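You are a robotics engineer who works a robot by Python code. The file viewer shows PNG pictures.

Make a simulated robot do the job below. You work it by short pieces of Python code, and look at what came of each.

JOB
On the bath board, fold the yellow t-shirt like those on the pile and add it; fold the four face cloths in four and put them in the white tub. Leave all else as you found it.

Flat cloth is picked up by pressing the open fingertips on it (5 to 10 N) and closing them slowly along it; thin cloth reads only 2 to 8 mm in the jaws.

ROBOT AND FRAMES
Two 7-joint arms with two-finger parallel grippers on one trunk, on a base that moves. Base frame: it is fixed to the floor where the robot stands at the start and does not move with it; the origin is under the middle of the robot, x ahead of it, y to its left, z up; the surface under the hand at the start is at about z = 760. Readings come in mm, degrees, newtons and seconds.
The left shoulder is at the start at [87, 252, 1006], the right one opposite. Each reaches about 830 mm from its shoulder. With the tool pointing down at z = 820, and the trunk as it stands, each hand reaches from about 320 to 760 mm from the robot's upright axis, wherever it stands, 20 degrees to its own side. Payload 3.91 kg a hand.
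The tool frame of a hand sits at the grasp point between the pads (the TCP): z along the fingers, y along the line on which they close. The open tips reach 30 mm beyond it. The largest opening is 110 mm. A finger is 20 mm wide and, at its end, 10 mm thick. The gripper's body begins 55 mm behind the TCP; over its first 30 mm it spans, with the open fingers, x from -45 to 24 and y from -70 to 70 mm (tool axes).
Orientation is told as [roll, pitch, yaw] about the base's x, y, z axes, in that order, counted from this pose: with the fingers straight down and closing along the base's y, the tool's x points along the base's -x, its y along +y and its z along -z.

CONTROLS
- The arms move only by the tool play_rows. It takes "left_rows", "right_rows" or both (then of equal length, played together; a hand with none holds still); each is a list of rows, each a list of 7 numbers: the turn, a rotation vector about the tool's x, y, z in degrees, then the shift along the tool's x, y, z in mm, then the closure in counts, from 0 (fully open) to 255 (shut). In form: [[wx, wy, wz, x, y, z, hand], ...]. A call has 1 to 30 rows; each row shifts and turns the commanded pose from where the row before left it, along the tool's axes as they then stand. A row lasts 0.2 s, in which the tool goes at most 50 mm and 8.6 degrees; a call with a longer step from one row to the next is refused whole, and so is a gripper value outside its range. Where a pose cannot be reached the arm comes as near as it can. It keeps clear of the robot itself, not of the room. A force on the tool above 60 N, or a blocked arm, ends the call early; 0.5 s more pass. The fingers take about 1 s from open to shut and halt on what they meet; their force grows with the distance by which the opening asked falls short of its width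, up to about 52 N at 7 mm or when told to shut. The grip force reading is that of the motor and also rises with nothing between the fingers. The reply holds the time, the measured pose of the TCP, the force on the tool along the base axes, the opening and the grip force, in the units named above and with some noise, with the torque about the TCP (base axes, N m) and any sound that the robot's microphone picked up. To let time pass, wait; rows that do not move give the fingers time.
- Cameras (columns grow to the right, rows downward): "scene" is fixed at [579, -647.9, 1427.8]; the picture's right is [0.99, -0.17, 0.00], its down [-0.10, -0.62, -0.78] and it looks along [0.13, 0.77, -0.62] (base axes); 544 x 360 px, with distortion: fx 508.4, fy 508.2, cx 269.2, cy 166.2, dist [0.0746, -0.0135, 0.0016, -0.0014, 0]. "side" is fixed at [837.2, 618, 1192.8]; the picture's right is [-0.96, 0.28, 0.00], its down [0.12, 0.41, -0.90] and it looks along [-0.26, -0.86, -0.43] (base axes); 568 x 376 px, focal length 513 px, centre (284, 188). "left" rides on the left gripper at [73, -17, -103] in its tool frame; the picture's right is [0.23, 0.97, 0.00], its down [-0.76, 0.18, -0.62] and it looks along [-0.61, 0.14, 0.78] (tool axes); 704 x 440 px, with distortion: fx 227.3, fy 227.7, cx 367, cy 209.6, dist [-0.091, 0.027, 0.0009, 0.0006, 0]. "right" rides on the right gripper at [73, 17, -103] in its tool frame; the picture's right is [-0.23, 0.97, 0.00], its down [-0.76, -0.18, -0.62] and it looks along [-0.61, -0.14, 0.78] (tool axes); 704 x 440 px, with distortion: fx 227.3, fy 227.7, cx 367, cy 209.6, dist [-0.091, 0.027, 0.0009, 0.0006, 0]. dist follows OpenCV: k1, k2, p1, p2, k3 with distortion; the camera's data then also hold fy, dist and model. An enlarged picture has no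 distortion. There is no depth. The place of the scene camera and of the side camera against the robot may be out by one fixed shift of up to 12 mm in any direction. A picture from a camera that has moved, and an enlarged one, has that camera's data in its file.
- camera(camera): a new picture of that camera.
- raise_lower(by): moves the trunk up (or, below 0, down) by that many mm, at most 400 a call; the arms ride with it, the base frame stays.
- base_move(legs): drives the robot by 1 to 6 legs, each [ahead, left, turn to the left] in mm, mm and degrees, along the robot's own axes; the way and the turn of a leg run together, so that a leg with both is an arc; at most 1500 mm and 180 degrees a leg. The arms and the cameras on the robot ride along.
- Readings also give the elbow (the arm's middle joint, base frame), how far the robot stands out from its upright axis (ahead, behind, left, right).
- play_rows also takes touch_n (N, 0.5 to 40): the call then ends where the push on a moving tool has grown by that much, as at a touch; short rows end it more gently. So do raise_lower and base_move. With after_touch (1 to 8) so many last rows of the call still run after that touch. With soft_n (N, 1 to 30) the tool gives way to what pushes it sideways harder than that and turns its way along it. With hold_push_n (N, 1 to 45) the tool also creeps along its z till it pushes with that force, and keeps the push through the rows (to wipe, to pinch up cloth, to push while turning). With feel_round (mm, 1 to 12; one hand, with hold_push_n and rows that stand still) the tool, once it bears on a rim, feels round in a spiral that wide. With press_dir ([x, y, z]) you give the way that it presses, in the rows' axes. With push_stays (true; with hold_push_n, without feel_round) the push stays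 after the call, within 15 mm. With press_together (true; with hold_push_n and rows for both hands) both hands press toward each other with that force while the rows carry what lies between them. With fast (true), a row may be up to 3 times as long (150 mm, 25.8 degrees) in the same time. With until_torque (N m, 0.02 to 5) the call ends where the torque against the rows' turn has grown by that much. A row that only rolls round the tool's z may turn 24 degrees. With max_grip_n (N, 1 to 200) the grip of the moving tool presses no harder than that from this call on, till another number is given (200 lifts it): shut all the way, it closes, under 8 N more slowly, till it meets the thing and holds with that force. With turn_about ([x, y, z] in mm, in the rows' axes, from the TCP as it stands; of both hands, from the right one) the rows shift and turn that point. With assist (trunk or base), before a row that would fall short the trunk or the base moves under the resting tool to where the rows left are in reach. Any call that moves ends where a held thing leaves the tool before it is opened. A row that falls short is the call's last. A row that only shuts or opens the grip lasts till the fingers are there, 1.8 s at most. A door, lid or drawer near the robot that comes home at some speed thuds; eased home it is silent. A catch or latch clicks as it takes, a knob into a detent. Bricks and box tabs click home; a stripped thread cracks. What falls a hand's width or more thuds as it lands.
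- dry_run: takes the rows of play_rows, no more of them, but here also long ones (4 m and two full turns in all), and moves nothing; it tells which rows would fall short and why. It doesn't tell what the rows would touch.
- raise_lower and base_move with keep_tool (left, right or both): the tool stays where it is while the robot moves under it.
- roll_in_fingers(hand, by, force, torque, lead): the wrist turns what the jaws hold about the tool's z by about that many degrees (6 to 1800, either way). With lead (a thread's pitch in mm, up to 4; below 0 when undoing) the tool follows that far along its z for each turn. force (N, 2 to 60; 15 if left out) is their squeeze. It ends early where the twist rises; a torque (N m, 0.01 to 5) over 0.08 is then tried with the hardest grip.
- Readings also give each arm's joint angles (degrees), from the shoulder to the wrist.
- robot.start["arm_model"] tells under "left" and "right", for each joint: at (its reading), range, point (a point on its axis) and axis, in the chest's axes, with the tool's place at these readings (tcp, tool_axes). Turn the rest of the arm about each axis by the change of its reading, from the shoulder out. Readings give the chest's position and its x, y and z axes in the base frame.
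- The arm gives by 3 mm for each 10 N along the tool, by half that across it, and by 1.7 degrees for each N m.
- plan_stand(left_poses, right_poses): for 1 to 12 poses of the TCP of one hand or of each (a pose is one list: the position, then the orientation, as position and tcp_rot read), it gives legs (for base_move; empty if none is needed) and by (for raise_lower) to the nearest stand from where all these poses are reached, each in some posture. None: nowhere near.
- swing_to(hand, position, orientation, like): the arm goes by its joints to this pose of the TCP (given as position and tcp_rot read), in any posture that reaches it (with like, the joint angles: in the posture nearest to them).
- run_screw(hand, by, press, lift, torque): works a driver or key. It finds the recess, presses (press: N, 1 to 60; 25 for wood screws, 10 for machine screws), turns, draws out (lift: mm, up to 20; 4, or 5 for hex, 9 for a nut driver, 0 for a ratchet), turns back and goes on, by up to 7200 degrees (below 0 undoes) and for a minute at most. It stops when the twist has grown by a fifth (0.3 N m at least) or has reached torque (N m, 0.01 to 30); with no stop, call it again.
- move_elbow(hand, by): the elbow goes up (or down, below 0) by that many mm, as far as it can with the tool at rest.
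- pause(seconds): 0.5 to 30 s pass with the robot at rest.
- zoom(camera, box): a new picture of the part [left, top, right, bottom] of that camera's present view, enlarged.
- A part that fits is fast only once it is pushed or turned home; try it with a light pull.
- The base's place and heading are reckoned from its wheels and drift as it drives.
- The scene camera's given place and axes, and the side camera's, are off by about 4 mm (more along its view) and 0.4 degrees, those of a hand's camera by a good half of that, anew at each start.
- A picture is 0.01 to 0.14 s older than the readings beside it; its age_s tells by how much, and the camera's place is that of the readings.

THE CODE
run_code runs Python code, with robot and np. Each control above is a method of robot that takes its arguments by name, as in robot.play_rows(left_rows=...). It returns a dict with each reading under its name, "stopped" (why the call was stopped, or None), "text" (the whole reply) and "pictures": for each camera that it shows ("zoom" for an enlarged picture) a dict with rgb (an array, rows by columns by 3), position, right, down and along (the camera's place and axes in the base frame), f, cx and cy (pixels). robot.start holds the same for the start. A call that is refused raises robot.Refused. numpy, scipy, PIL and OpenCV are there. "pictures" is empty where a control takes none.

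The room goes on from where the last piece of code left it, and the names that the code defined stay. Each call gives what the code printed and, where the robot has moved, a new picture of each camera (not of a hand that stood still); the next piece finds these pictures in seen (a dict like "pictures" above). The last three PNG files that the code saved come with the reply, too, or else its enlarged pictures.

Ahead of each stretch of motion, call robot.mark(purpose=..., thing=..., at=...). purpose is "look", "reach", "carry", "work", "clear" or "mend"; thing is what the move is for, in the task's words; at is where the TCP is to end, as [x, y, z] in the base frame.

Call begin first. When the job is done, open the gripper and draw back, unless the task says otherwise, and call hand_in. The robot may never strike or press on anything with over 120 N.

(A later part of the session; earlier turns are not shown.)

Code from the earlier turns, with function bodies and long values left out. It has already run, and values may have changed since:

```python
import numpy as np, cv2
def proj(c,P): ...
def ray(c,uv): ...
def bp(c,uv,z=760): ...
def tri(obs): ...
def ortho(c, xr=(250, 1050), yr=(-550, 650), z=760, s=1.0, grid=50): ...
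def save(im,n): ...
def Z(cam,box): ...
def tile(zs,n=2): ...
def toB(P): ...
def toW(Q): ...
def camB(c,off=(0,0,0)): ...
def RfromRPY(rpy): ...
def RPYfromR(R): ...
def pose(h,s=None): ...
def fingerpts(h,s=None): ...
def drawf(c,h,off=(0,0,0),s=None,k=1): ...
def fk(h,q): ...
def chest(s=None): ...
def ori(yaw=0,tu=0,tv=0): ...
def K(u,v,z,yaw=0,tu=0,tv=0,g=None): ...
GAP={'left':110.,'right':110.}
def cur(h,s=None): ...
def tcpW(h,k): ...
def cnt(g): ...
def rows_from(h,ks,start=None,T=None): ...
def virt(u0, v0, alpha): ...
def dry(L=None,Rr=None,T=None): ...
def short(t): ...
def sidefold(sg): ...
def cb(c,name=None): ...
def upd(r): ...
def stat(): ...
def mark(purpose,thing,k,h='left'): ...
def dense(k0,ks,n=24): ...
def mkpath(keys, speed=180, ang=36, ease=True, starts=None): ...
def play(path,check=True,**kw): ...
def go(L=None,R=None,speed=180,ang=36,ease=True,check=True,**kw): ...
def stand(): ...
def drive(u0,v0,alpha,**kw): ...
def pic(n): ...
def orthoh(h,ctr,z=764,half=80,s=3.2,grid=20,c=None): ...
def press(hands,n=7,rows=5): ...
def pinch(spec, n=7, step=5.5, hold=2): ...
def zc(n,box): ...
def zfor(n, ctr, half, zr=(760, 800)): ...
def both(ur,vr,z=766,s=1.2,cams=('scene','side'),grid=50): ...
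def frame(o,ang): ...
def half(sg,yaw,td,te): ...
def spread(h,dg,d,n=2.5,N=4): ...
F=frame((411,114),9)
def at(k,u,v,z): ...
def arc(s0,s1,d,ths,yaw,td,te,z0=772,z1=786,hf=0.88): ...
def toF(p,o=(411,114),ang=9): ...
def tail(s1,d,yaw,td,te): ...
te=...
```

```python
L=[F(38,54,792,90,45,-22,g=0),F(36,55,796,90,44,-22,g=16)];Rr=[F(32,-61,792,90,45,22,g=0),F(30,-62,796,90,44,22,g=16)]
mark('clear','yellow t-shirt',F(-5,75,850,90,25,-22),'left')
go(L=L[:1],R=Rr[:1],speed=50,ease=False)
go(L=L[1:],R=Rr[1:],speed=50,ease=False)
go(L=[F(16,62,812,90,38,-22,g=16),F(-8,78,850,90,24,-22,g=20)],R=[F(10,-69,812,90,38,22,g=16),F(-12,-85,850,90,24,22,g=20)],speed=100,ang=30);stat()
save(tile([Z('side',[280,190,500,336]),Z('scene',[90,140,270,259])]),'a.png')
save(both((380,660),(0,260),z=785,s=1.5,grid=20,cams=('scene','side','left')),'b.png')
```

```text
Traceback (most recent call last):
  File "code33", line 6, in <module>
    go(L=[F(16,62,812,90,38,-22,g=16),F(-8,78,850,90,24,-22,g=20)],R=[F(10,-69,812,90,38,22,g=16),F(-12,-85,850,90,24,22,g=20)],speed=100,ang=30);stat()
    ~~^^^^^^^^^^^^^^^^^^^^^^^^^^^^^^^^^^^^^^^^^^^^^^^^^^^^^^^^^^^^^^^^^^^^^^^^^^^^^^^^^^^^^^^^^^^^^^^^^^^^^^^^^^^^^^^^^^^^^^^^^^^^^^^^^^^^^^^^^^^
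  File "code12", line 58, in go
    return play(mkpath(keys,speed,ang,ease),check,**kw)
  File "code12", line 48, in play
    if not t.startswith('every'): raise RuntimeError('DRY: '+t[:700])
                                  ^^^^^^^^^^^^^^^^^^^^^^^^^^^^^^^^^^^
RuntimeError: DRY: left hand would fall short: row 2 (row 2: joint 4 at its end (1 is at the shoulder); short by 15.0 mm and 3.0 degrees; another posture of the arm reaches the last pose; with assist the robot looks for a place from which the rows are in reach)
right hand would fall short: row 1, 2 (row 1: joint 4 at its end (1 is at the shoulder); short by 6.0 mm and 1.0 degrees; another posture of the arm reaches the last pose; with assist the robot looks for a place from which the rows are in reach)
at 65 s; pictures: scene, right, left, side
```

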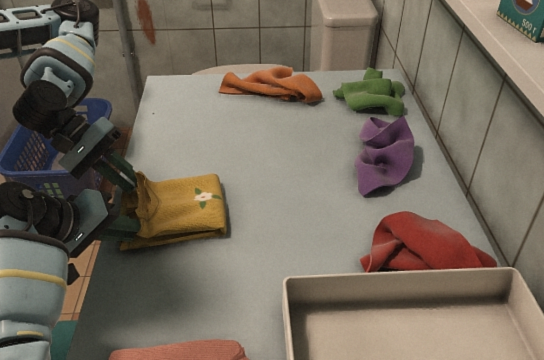

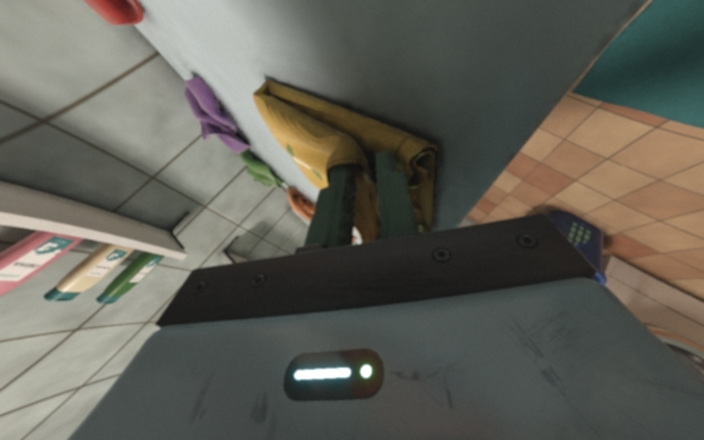

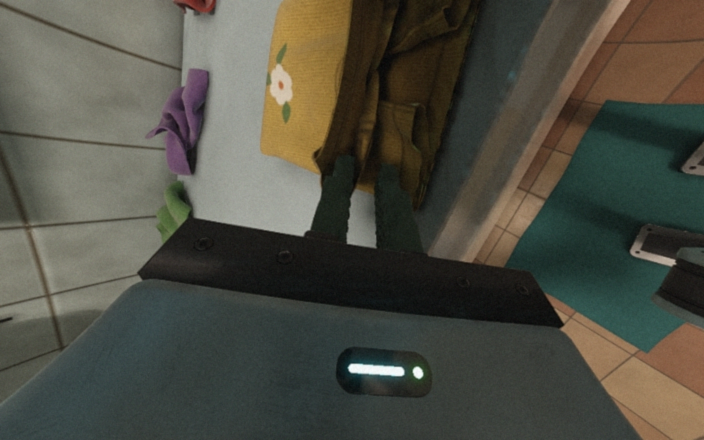

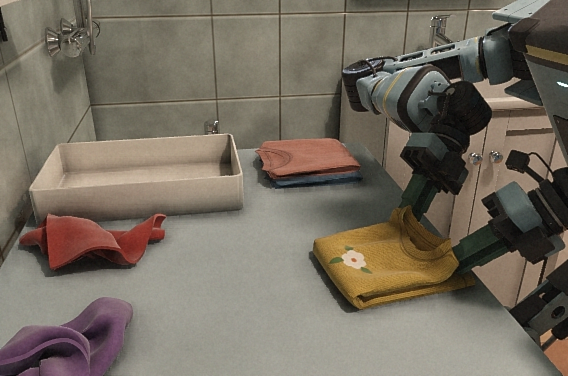

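```python
go(L=[F(16,62,810,90,32,-20,g=16),F(-10,80,845,90,12,-16,g=20)],R=[F(10,-69,810,90,32,20,g=16),F(-14,-87,845,90,12,16,g=20)],speed=100,ang=30);stat()
save(tile([Z('side',[280,190,500,336]),Z('scene',[90,140,270,259])]),'a.png')
save(both((380,660),(0,260),z=785,s=1.5,grid=20,cams=('scene','side','left')),'b.png')
```

```text
t 66.4 stopped None
l tip [388.4 191.4 845.8] z-axis [ 0.24 -0.24 -0.94] gap 18.8 gf 0.1 F [-0.1, 0.0, 0.0] q [129, 41, -84, 134, -95, 79, 3]
r tip [410.5  26.  845.4] z-axis [ 0.16  0.3  -0.94] gap 18.8 gf 0.1 F [0.1, 0.2, -0.2] q [116, 40, -71, 135, 82, -89, 1]
at 66 s; pictures: scene, right, left, side, a.png, b.png
```

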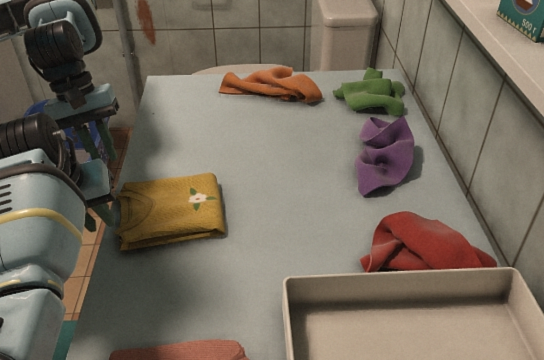

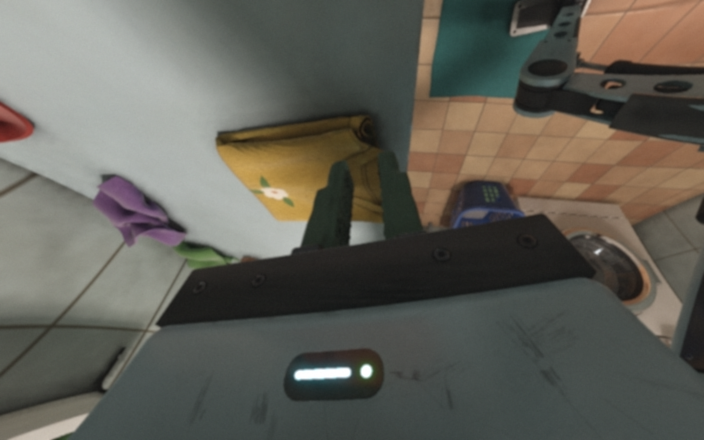

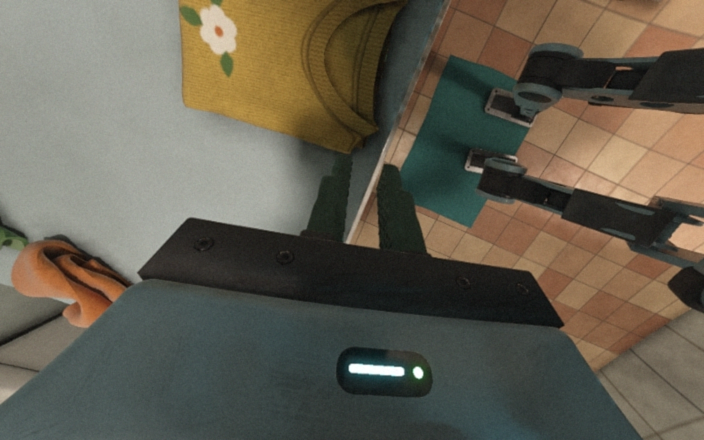

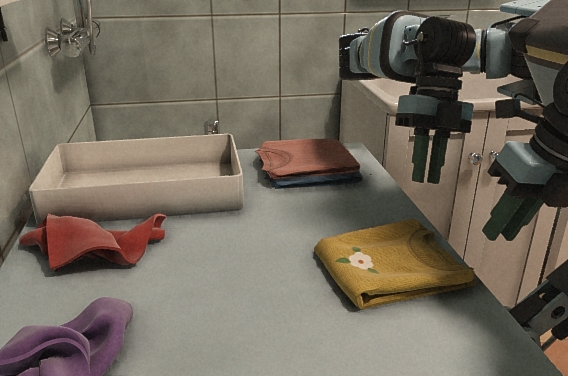

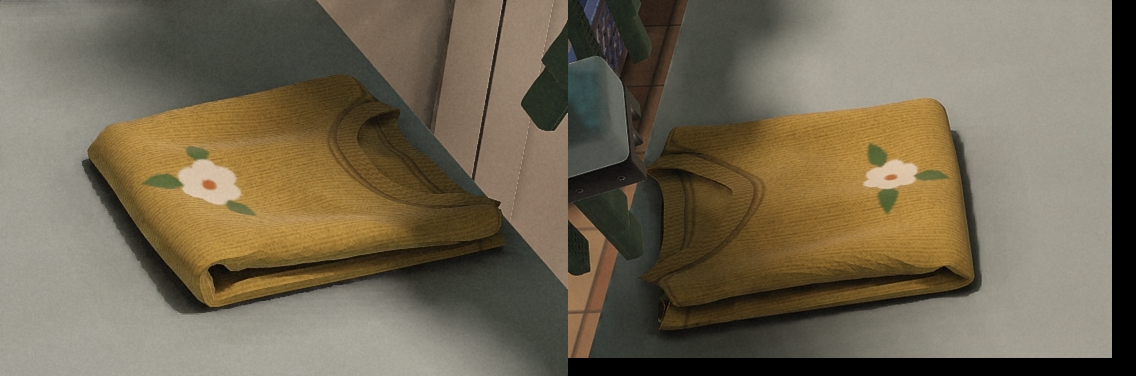

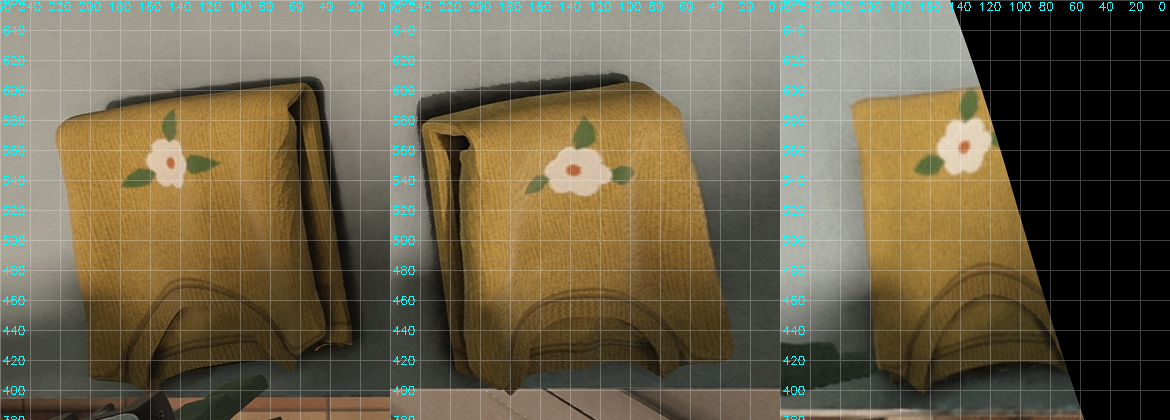

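```python
G=frame((595,142),9)   # origin: middle of the fold
PF=frame((447,-243),0) # origin: near end of the pile
def carry(y0,y1,te):
    ks=[G(-22,0,850,y0,-15,0,g=55),G(-22,0,778,y0,-25,0,g=55),G(-45,0,850,y0,-20,0),G(-110,0,930,y0,-8,0),G(-130,0,1000,y0,0,0)]
    ks+=[K(520,60,1020,y0+9+(y1-y0-9)*.33),K(580,-80,1020,y0+9+(y1-y0-9)*.66),K(620,-243,1020,y1)]
    ks+=[PF(170,0,975,y1,0),PF(110,0,945,y1,te*.4),PF(45,0,880,y1,te*.8),PF(20,0,818,y1,te),PF(-5,0,850,y1,te*.7)]
    return ks
for stand_ in((45,130,0),(45,100,0),(30,110,0),(50,150,3)):
    T=virt(*stand_)
    for y0,y1 in((90,-90),(-90,90)):
        ks=[K(480,60,860,y0*.3)]*(y0<0)+carry(y0,y1,33)
        print(stand_,y0,y1,short(dry([K(480,420,900,30)]*len(ks),ks,T)))
```

```text
(45, 130, 0) 90 -90 right hand would fall short: row 12, 13 (row 12: joint 4 at its end (1 is at the shoulder); short by 13.0 mm and 1.0 degrees
(45, 130, 0) -90 90 right hand would fall short: row 13, 14 (row 13: joint 4 at its end (1 is at the shoulder); short by 13.0 mm and 1.0 degrees
(45, 100, 0) 90 -90 right hand would fall short: row 12, 13 (row 12: joint 4 at its end (1 is at the shoulder); short by 32.0 mm and 3.0 degrees
(45, 100, 0) -90 90 right hand would fall short: row 13, 14 (row 13: joint 4 at its end (1 is at the shoulder); short by 32.0 mm and 3.0 degrees
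(30, 110, 0) 90 -90 right hand would fall short: row 12 (row 12: joint 4 at its end (1 is at the shoulder); short by 6.0 mm and 1.0 degrees
(30, 110, 0) -90 90 right hand would fall short: row 13 (row 13: joint 4 at its end (1 is at the shoulder); short by 6.0 mm and 1.0 degrees
(50, 150, 3) 90 -90 right hand would fall short: row 12, 13 (row 12: joint 4 at its end (1 is at the shoulder); short by 19.0 mm and 2.0 degrees
(50, 150, 3) -90 90 right hand would fall short: row 13, 14 (row 13: joint 4 at its end (1 is at the shoulder); short by 19.0 mm and 2.0 degrees
at 66 s; pictures: scene, side
```

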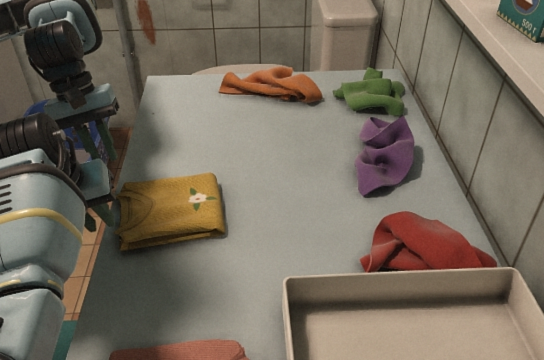

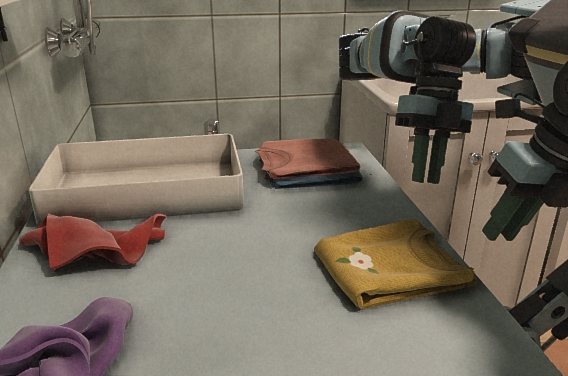

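```python
T=virt(22,125,0);ks=carry(90,-90,27)
t=dry([K(480,420,900,30)]*len(ks),ks,T);print(short(t))
if t.startswith('every'):
    gR=G(-22,0,825,90,-22,0,g=55)
    mark('reach','yellow t-shirt',gR,'right')
    drive(24,125,0)
    go(L=[K(450,340,880,60,5,-5,g=40),K(480,430,900,30,g=50)],R=[G(-90,-15,865,90,-5,6,g=40),gR],speed=200,ang=40);stat()
    save(np.hstack([orthoh('right',(570,140),z=780,half=100,s=2.5),orthoh('left',(570,140),z=780,half=100,s=2.5)]),'a.png')
```

```text
every row is in reach
stand [ 26.  121.1   0.2] None
t 70.5 stopped None
l tip [479.5 429.8 900.7] z-axis [-0.  0. -1.] gap 48.8 gf 0.1 F [-0.1, 0.2, 0.0] q [135, 63, -80, 116, -78, 104, -95]
r tip [573.3 138.7 824.8] z-axis [-0.37 -0.06 -0.93] gap 55.8 gf 0.1 F [0.0, 0.1, 0.1] q [126, -5, -85, 46, 103, -110, -44]
at 70 s; pictures: scene, right, left, side, a.png
```

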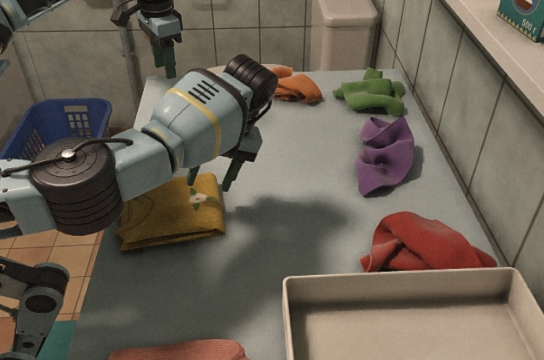

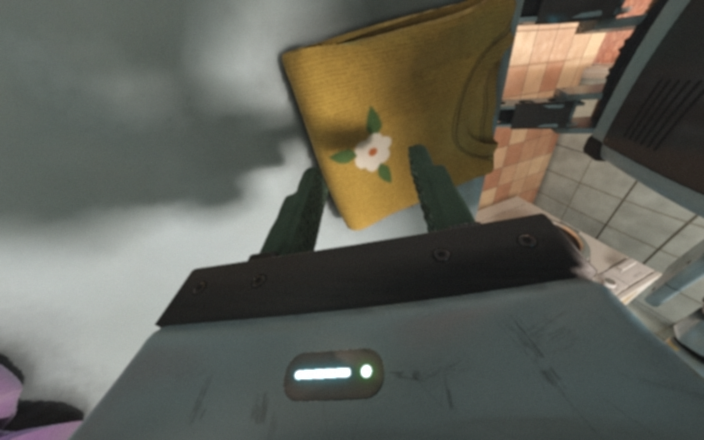

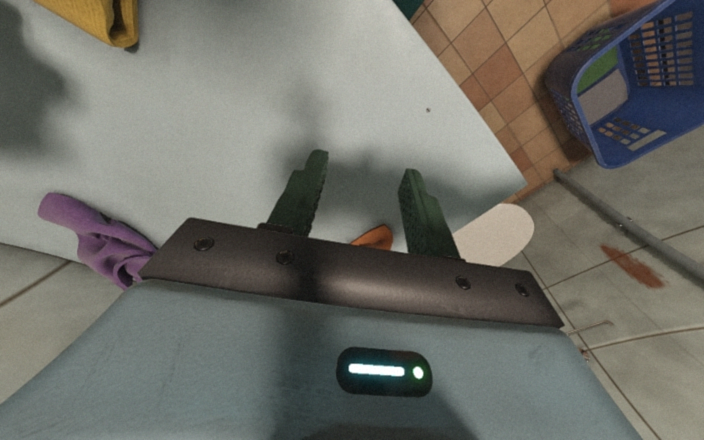

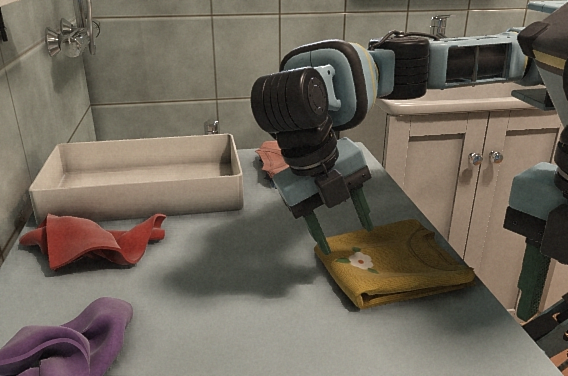

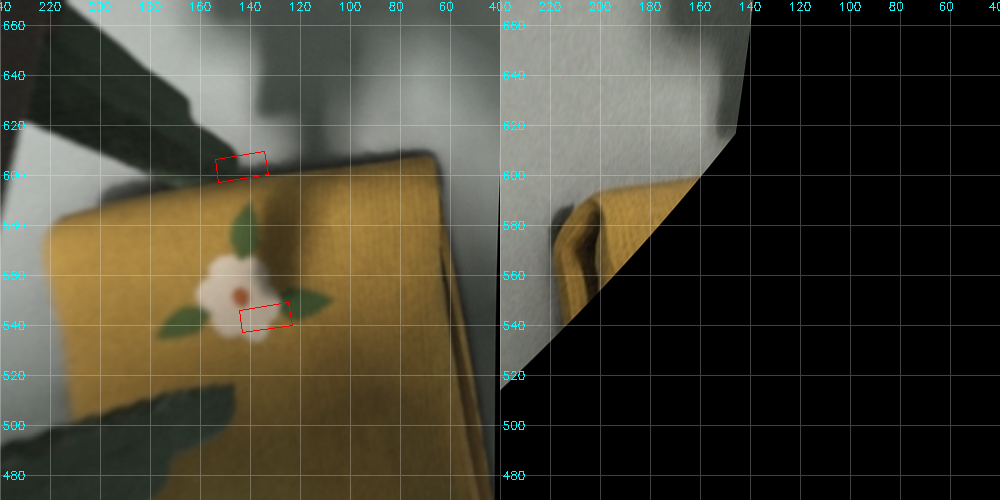

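```python
stat()
k=G(-15,0,778,90,-23,0,g=55)
mark('reach','yellow t-shirt',k,'right')
go(R=[G(-15,0,800,90,-23,0,g=55),k],speed=70);stat()
go(R=[G(-17,0,777,90,-23,0,g=40)],speed=60,ease=False,check=False)
rows=[[0,0,0,0,0,0,cnt(g)] for g in(33,26,19,12,0,0,0)]
upd(robot.play_rows(right_rows=rows));GAP['right']=0.;stat()
save(tile([Z('side',[280,190,500,336]),Z('scene',[110,140,290,259]),Z('right',[240,40,520,215])]),'a.png')
```

```text
t 70.5 stopped None
l tip [479.5 429.8 900.7] z-axis [-0.  0. -1.] gap 48.8 gf 0.1 F [-0.1, 0.2, 0.0] q [135, 63, -80, 116, -78, 104, -95]
r tip [573.3 138.7 824.8] z-axis [-0.37 -0.06 -0.93] gap 55.8 gf 0.1 F [0.0, 0.1, 0.1] q [126, -5, -85, 46, 103, -110, -44]
t 71.7 stopped None
l tip [479.5 429.6 900.8] z-axis [-0.  0. -1.] gap 48.8 gf 0.1 F [-0.1, 0.0, 0.1] q [135, 63, -80, 116, -78, 104, -95]
r tip [580.3 139.1 778.9] z-axis [-0.38 -0.06 -0.92] gap 55.8 gf 0.3 F [0.0, -0.4, 0.4] q [121, -7, -86, 41, 99, -107, -49]
t 75.3 stopped None
l tip [479.3 429.6 900.8] z-axis [-0.  0. -1.] gap 48.8 gf 0.0 F [-0.1, 0.1, 0.1] q [135, 63, -80, 116, -78, 104, -95]
r tip [577.9 139.4 778.6] z-axis [-0.39 -0.06 -0.92] gap 5.0 gf 52.1 F [-0.7, -0.3, 3.3] q [121, -7, -86, 41, 99, -107, -48]
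at 75 s; pictures: scene, right, side, a.png
```

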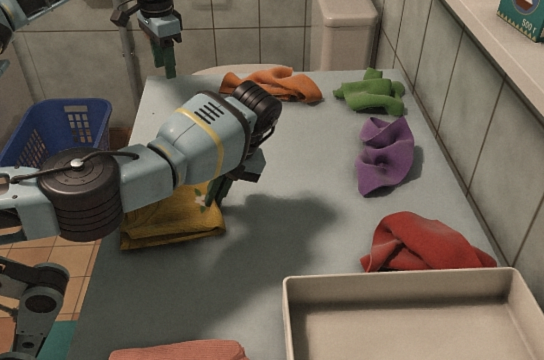

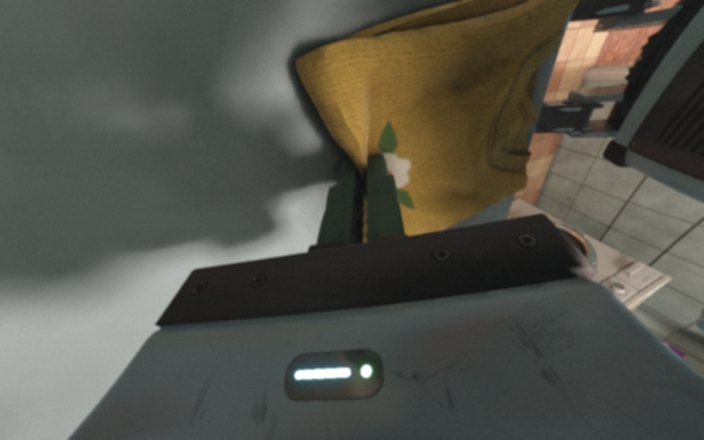

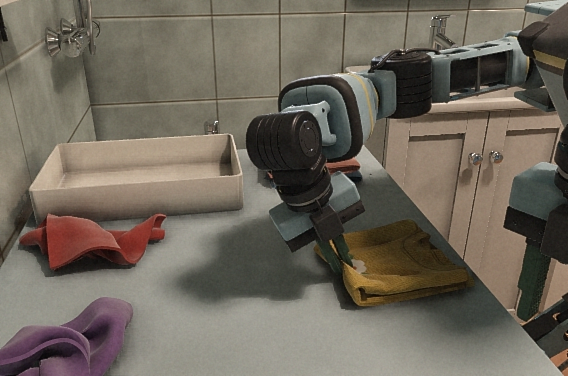

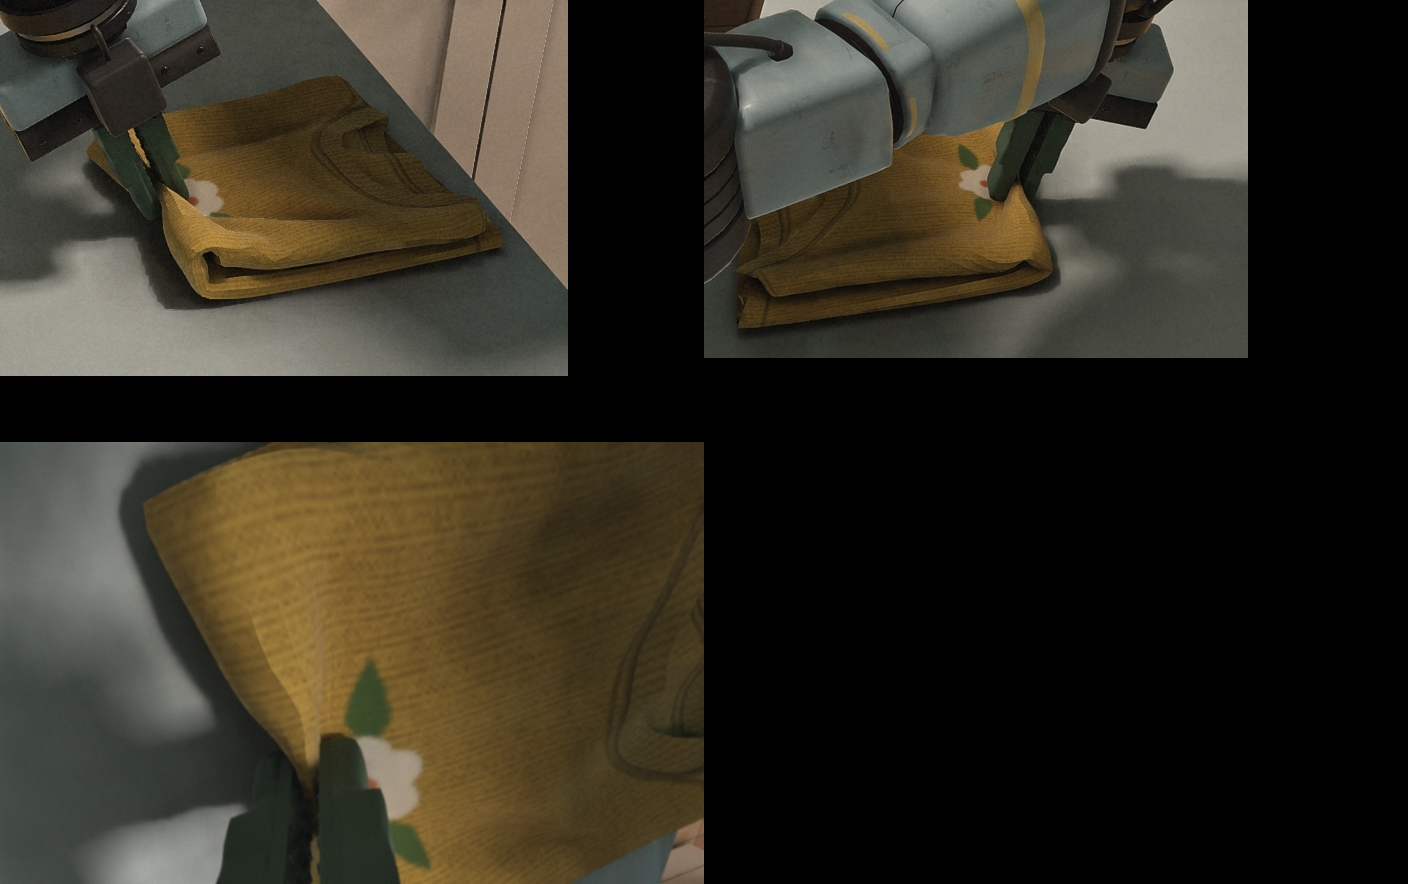

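```python
mark('carry','yellow t-shirt',PF(20,0,818,-90,25),'right')
go(R=[G(-28,0,830,90,-20,0),G(-60,0,895,90,-12,0),G(-105,0,955,90,-3,0),G(-110,0,995,90,0,0)],speed=120);stat()
save(tile([Z('side',[280,110,540,330]),Z('scene',[80,40,290,259])]),'a.png')
```

```text
t 78.3 stopped None
l tip [479.6 429.5 900.2] z-axis [-0.  0. -1.] gap 48.8 gf 0.0 F [0.0, 0.1, 0.0] q [135, 63, -80, 116, -78, 104, -95]
r tip [486.6 124.8 993.5] z-axis [ 0. -0. -1.] gap 4.8 gf 52.4 F [-0.5, 0.0, -0.4] q [148, 11, -82, 89, 112, -102, -17]
at 79 s; pictures: scene, right, side, a.png
```

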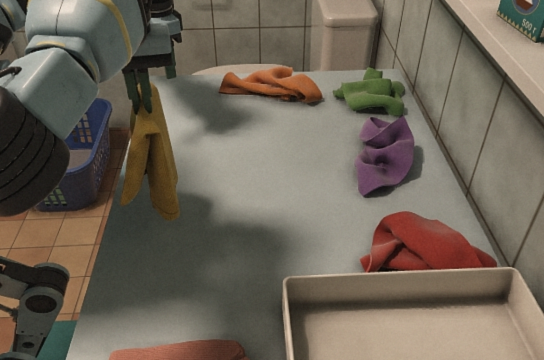

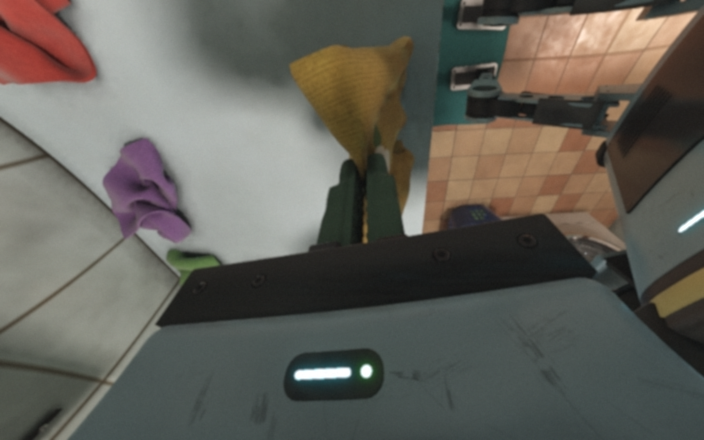

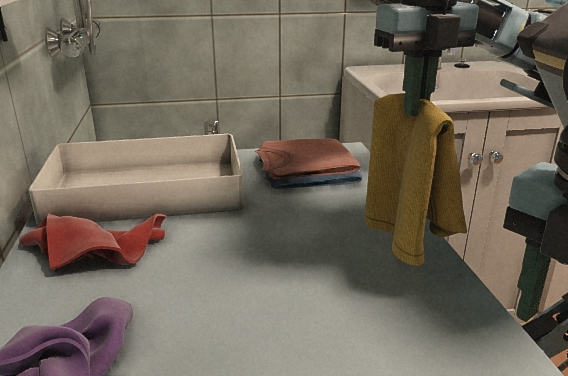

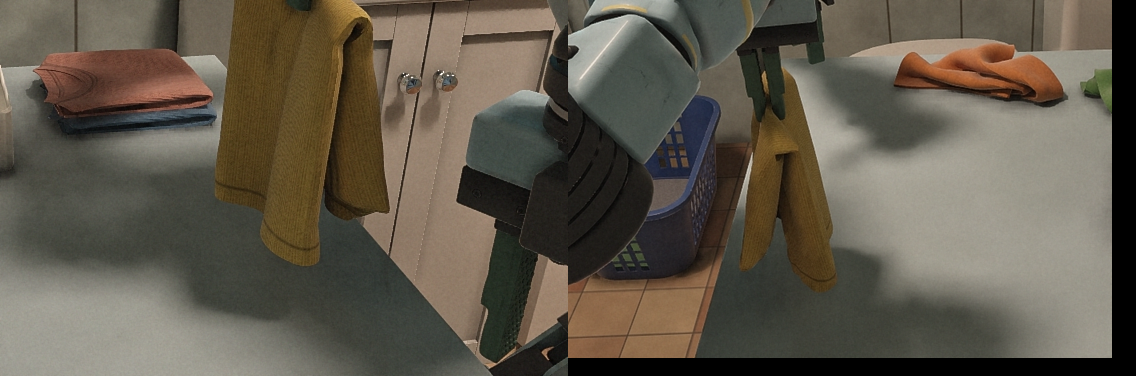

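```python
go(R=[K(515,60,1022,45),K(560,-60,1032,-25),K(600,-190,1032,-75),K(610,-243,1030,-90)],speed=150,ang=40);stat()
a=zc('side',[210,20,400,200]);b=zc('scene',[120,130,400,360]);c=pic('right')
save(tile([a,b]),'a.png')
save(np.hstack([ortho(c,(400,760),(-380,-100),z=798,s=1.5,grid=20),ortho(a,(400,760),(-380,-100),z=798,s=1.5,grid=20)]),'b.png')
```

```text
t 86.5 stopped None
l tip [479.7 429.9 900.6] z-axis [-0.  0. -1.] gap 48.8 gf 0.0 F [0.1, 0.0, 0.1] q [135, 63, -80, 116, -78, 104, -95]
r tip [ 610.9 -242.9 1028.5] z-axis [ 0.  0. -1.] gap 4.2 gf 51.8 F [0.0, 0.1, -0.6] q [163, 42, -112, 67, 114, -104, 113]
at 87 s; pictures: scene, right, side, a.png, b.png
```

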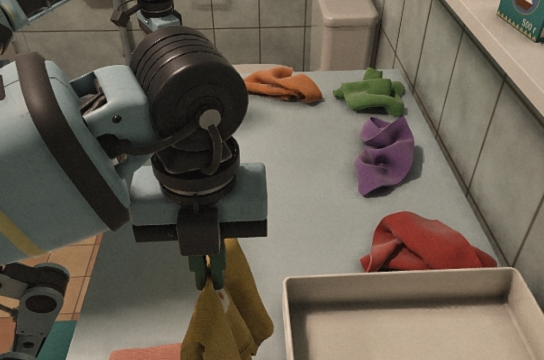

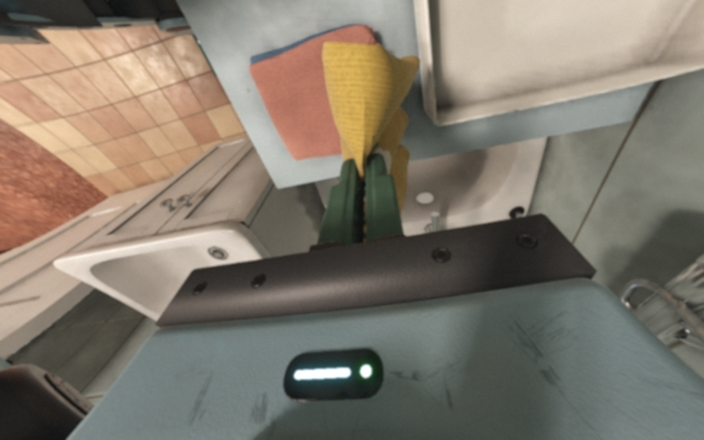

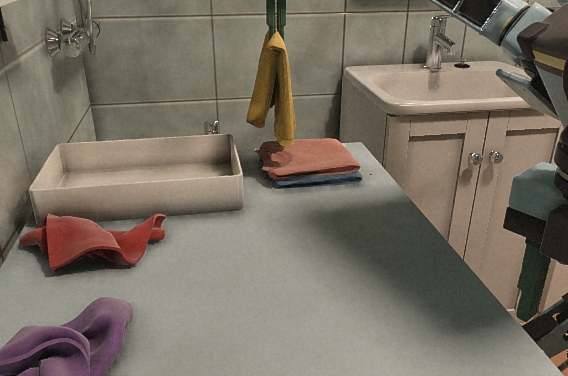

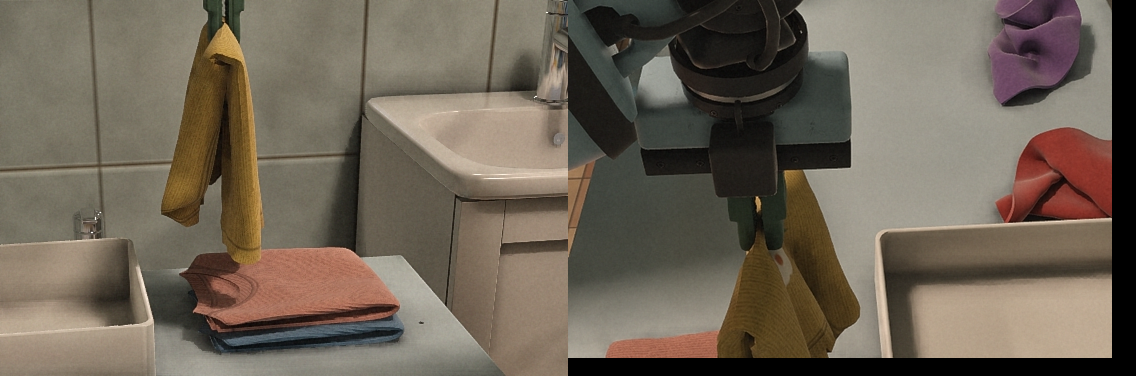

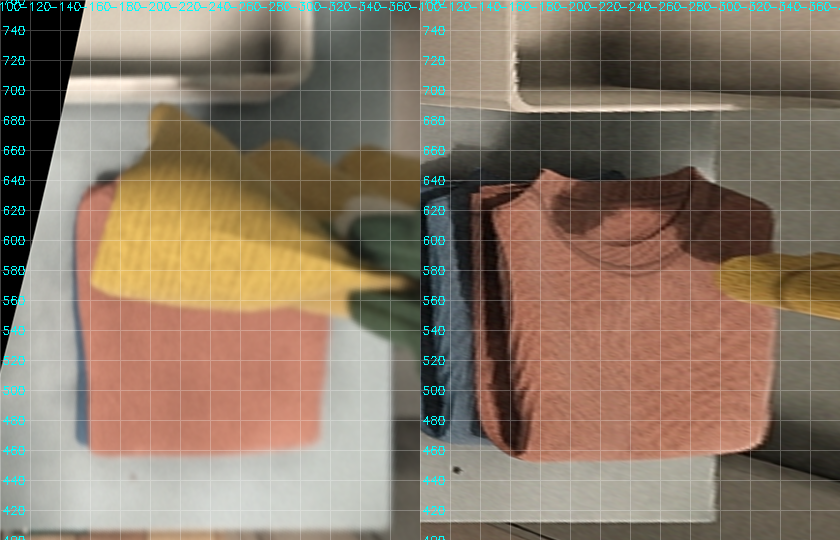

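```python
def bpv(c,uv,v):
    d=ray(c,uv);t=(v-c['position'][1])/d[...,1];return c['position']+t[...,None]*d
for nm,uv,v in(('hem near',(247,263),-165),('hem far',(222,232),-310),('collar near',(185,226),-170),('collar near2',(162,212),-185),('tips',(223,42),-243)):
    print(nm,np.round(bpv(a,uv,v)))
save(Z('side',[235,90,335,156])['rgb'],'a.png')
```

```text
hem near [ 600. -165.  850.]
hem far [ 600. -310.  829.]
collar near [ 654. -170.  886.]
collar near2 [ 673. -185.  895.]
tips [ 608. -243. 1030.]
at 88 s; pictures: a.png
```

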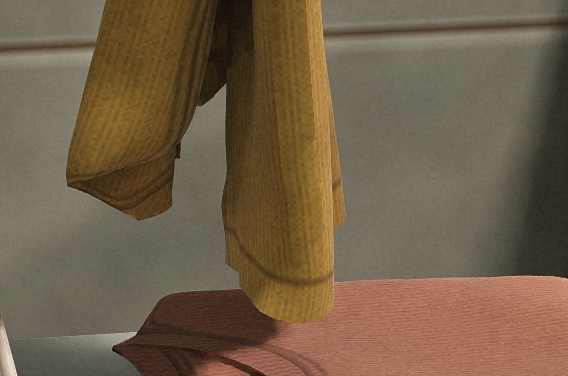

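```python
v=-237
go(R=[K(640,v,1018,-90),K(648,v,996,-90),K(628,v,984,-90,2),K(590,v,976,-90,6),K(548,v,956,-90,11),K(512,v,924,-90,17),K(488,v,884,-90,22)],speed=100);stat()
a=zc('side',[230,80,390,196]);c=pic('right')
save(tile([a,Z('right',[180,0,520,212])]),'a.png')
```

```text
t 91.1 stopped None
l tip [479.7 430.  900.5] z-axis [-0.  0. -1.] gap 48.8 gf 0.1 F [0.1, 0.2, 0.1] q [135, 63, -80, 116, -78, 104, -95]
r tip [ 486.9 -236.4  883.8] z-axis [ 0.37 -0.   -0.93] gap 4.2 gf 51.9 F [-0.4, -0.1, -0.5] q [148, 80, -97, 131, 85, -85, 141]
at 91 s; pictures: scene, right, side, a.png
```

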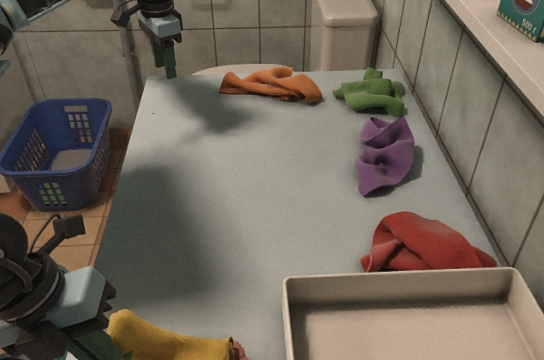

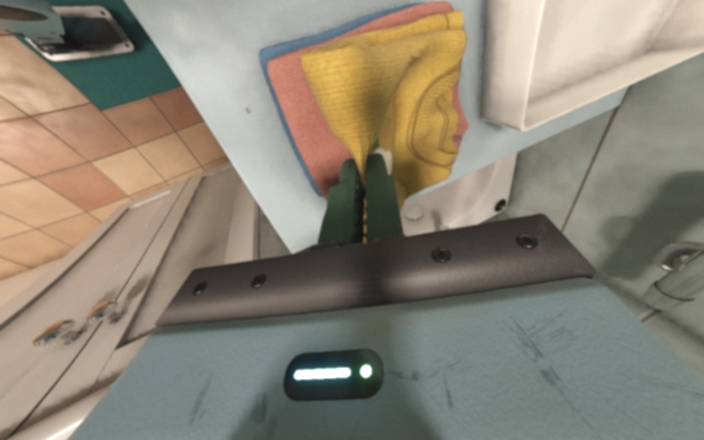

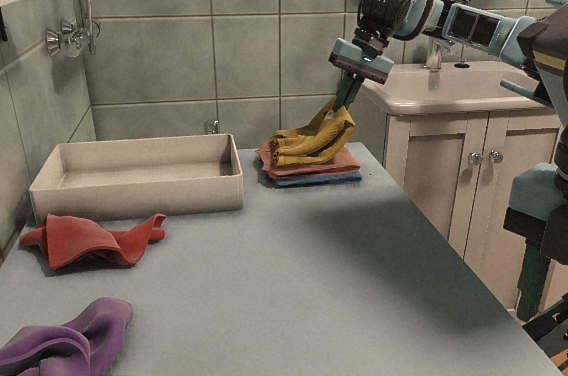

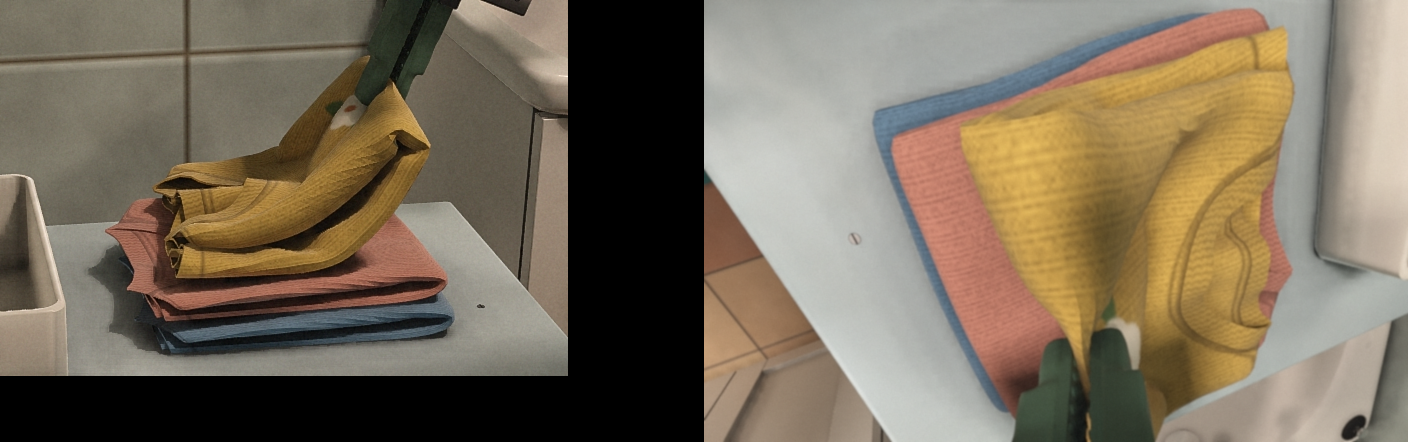

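```python
go(R=[K(473,-235,850,-90,24),K(468,-234,822,-90,25)],speed=70);stat()
a=zc('side',[240,110,390,196]);c=pic('right')
save(tile([a,Z('right',[180,0,520,212])]),'a.png')
save(np.hstack([ortho(c,(400,700),(-380,-100),z=810,s=1.5,grid=20),ortho(a,(400,700),(-380,-100),z=810,s=1.5,grid=20)]),'b.png')
```

```text
t 92.6 stopped None
l tip [479.7 430.  900.5] z-axis [-0.  0. -1.] gap 48.8 gf 0.0 F [0.1, 0.2, 0.1] q [135, 63, -80, 116, -78, 104, -95]
r tip [ 468.2 -233.3  823.1] z-axis [ 0.42  0.   -0.91] gap 4.0 gf 52.1 F [-0.5, 0.1, 0.7] q [140, 86, -101, 138, 73, -76, 145]
at 93 s; pictures: scene, right, side, a.png, b.png
```

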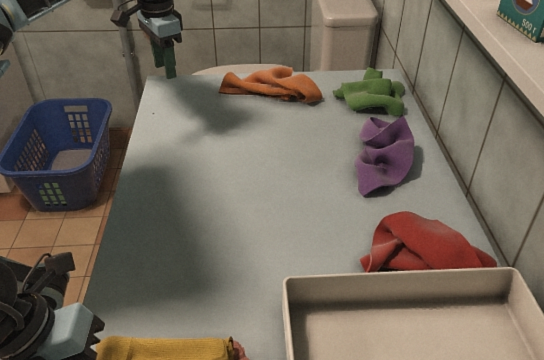

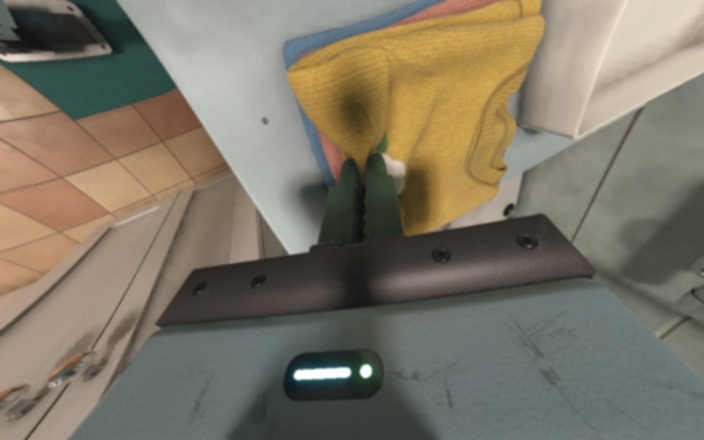

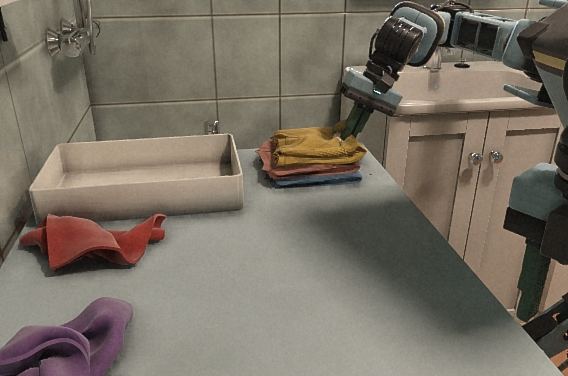

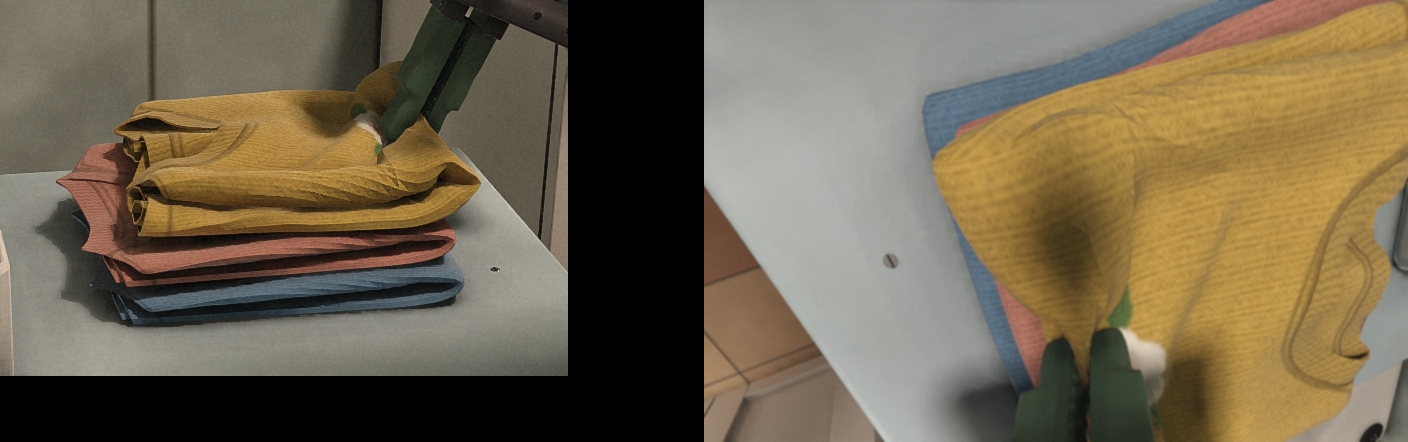

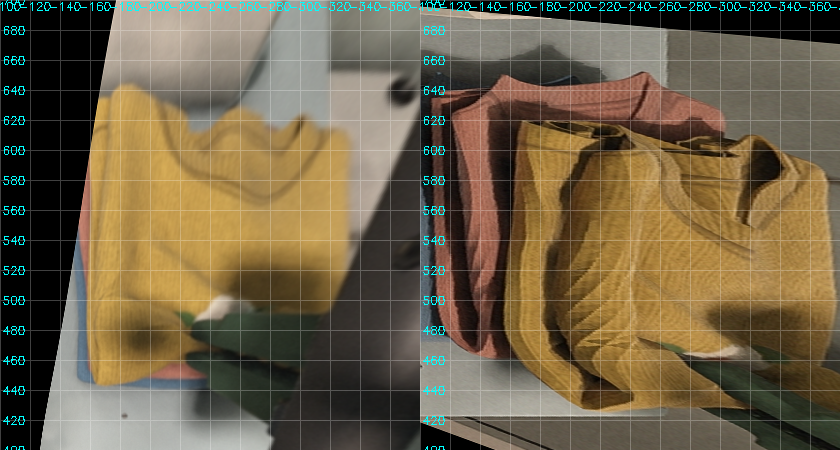

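```python
mark('clear','yellow t-shirt',K(480,-225,900,-90,8),'right')
go(R=[K(473,-233,821,-90,22,g=14),K(477,-233,818,-90,16,g=34),K(479,-233,817,-90,12,g=58)],speed=40,ang=15,ease=False)
go(R=[K(479,-233,850,-90,10,g=58),K(485,-200,915,-80,6,g=58)],speed=120);stat()
a=zc('side',[240,110,390,196]);c=pic('right')
save(tile([a,Z('right',[180,0,520,212])]),'a.png')
save(np.hstack([ortho(c,(400,700),(-380,-100),z=822,s=1.5,grid=20),ortho(a,(400,700),(-380,-100),z=822,s=1.5,grid=20)]),'b.png')
```

```text
t 95.9 stopped None
l tip [479.8 430.  900.4] z-axis [-0.  0. -1.] gap 48.8 gf 0.0 F [0.0, 0.1, 0.2] q [135, 63, -80, 116, -78, 104, -95]
r tip [ 485.1 -199.8  915. ] z-axis [ 0.1   0.   -0.99] gap 57.8 gf 0.0 F [-0.2, -0.1, -0.2] q [151, 67, -96, 119, 102, -96, 132]
at 96 s; pictures: scene, right, side, a.png, b.png
```

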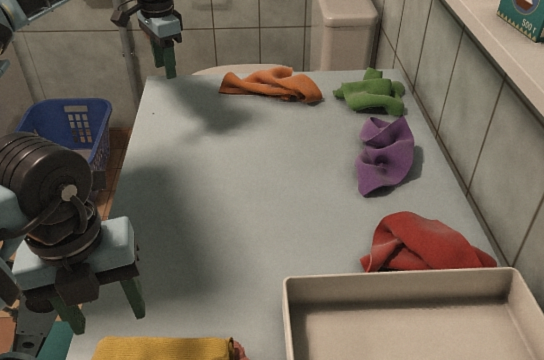

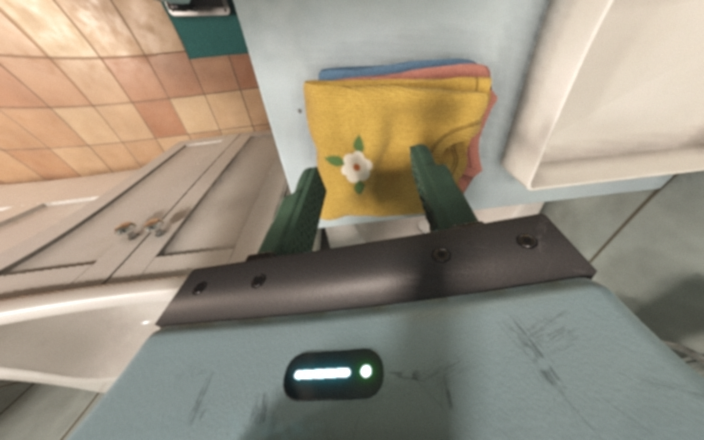

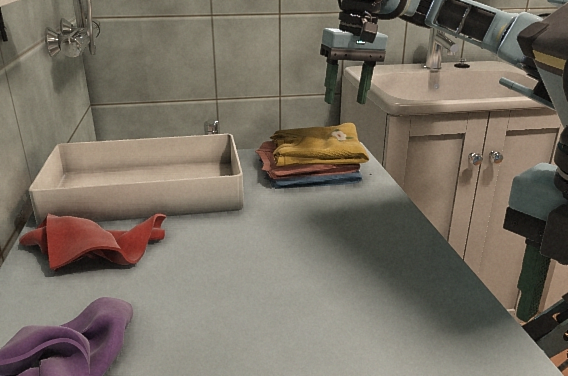

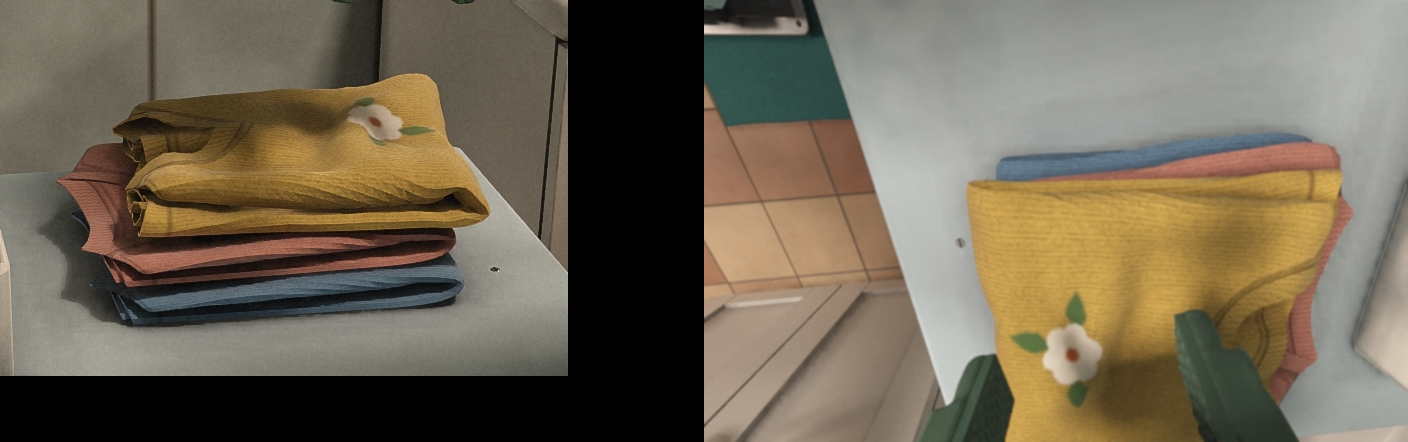

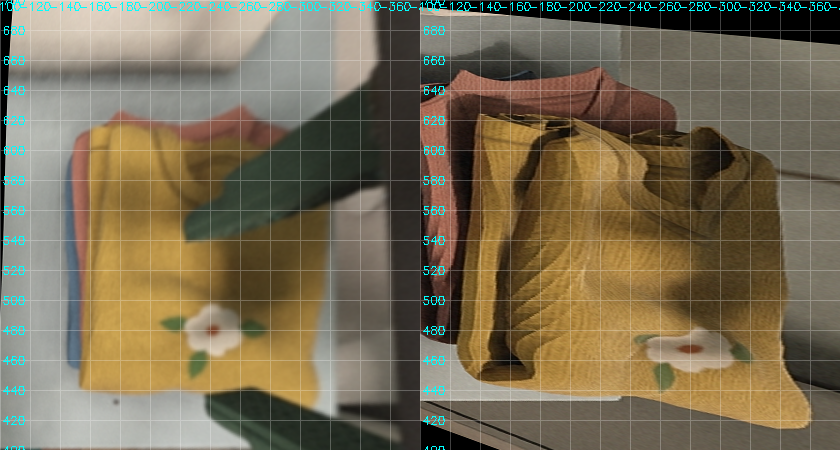

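```python
mark('work','yellow t-shirt',K(450,-237,806,2),'right')
go(R=[K(430,-228,875,-30,3,g=80),K(408,-237,825,0,0,g=88),K(412,-237,806,2,0,g=88)],speed=150,ang=42)
go(R=[K(450,-237,806,2,0)],speed=45)
go(R=[K(425,-237,815,2,0),K(430,-200,900,0,0,g=60)],speed=130);stat()
a=zc('side',[240,110,390,196]);c=pic('right')
save(tile([a,Z('right',[180,0,520,212])]),'a.png')
save(np.hstack([ortho(c,(400,700),(-380,-100),z=822,s=1.5,grid=20),ortho(a,(400,700),(-380,-100),z=800,s=1.5,grid=20)]),'b.png')
```

```text
t 102.5 stopped None
l tip [479.7 429.9 900.6] z-axis [-0.  0. -1.] gap 48.8 gf 0.1 F [0.0, 0.0, 0.1] q [134, 63, -80, 116, -78, 104, -95]
r tip [ 429.2 -200.1  899.7] z-axis [ 0.01  0.   -1.  ] gap 59.6 gf 0.0 F [-0.2, -0.2, -0.2] q [150, 71, -96, 126, 107, -99, 56]
at 103 s; pictures: scene, right, side, a.png, b.png
```

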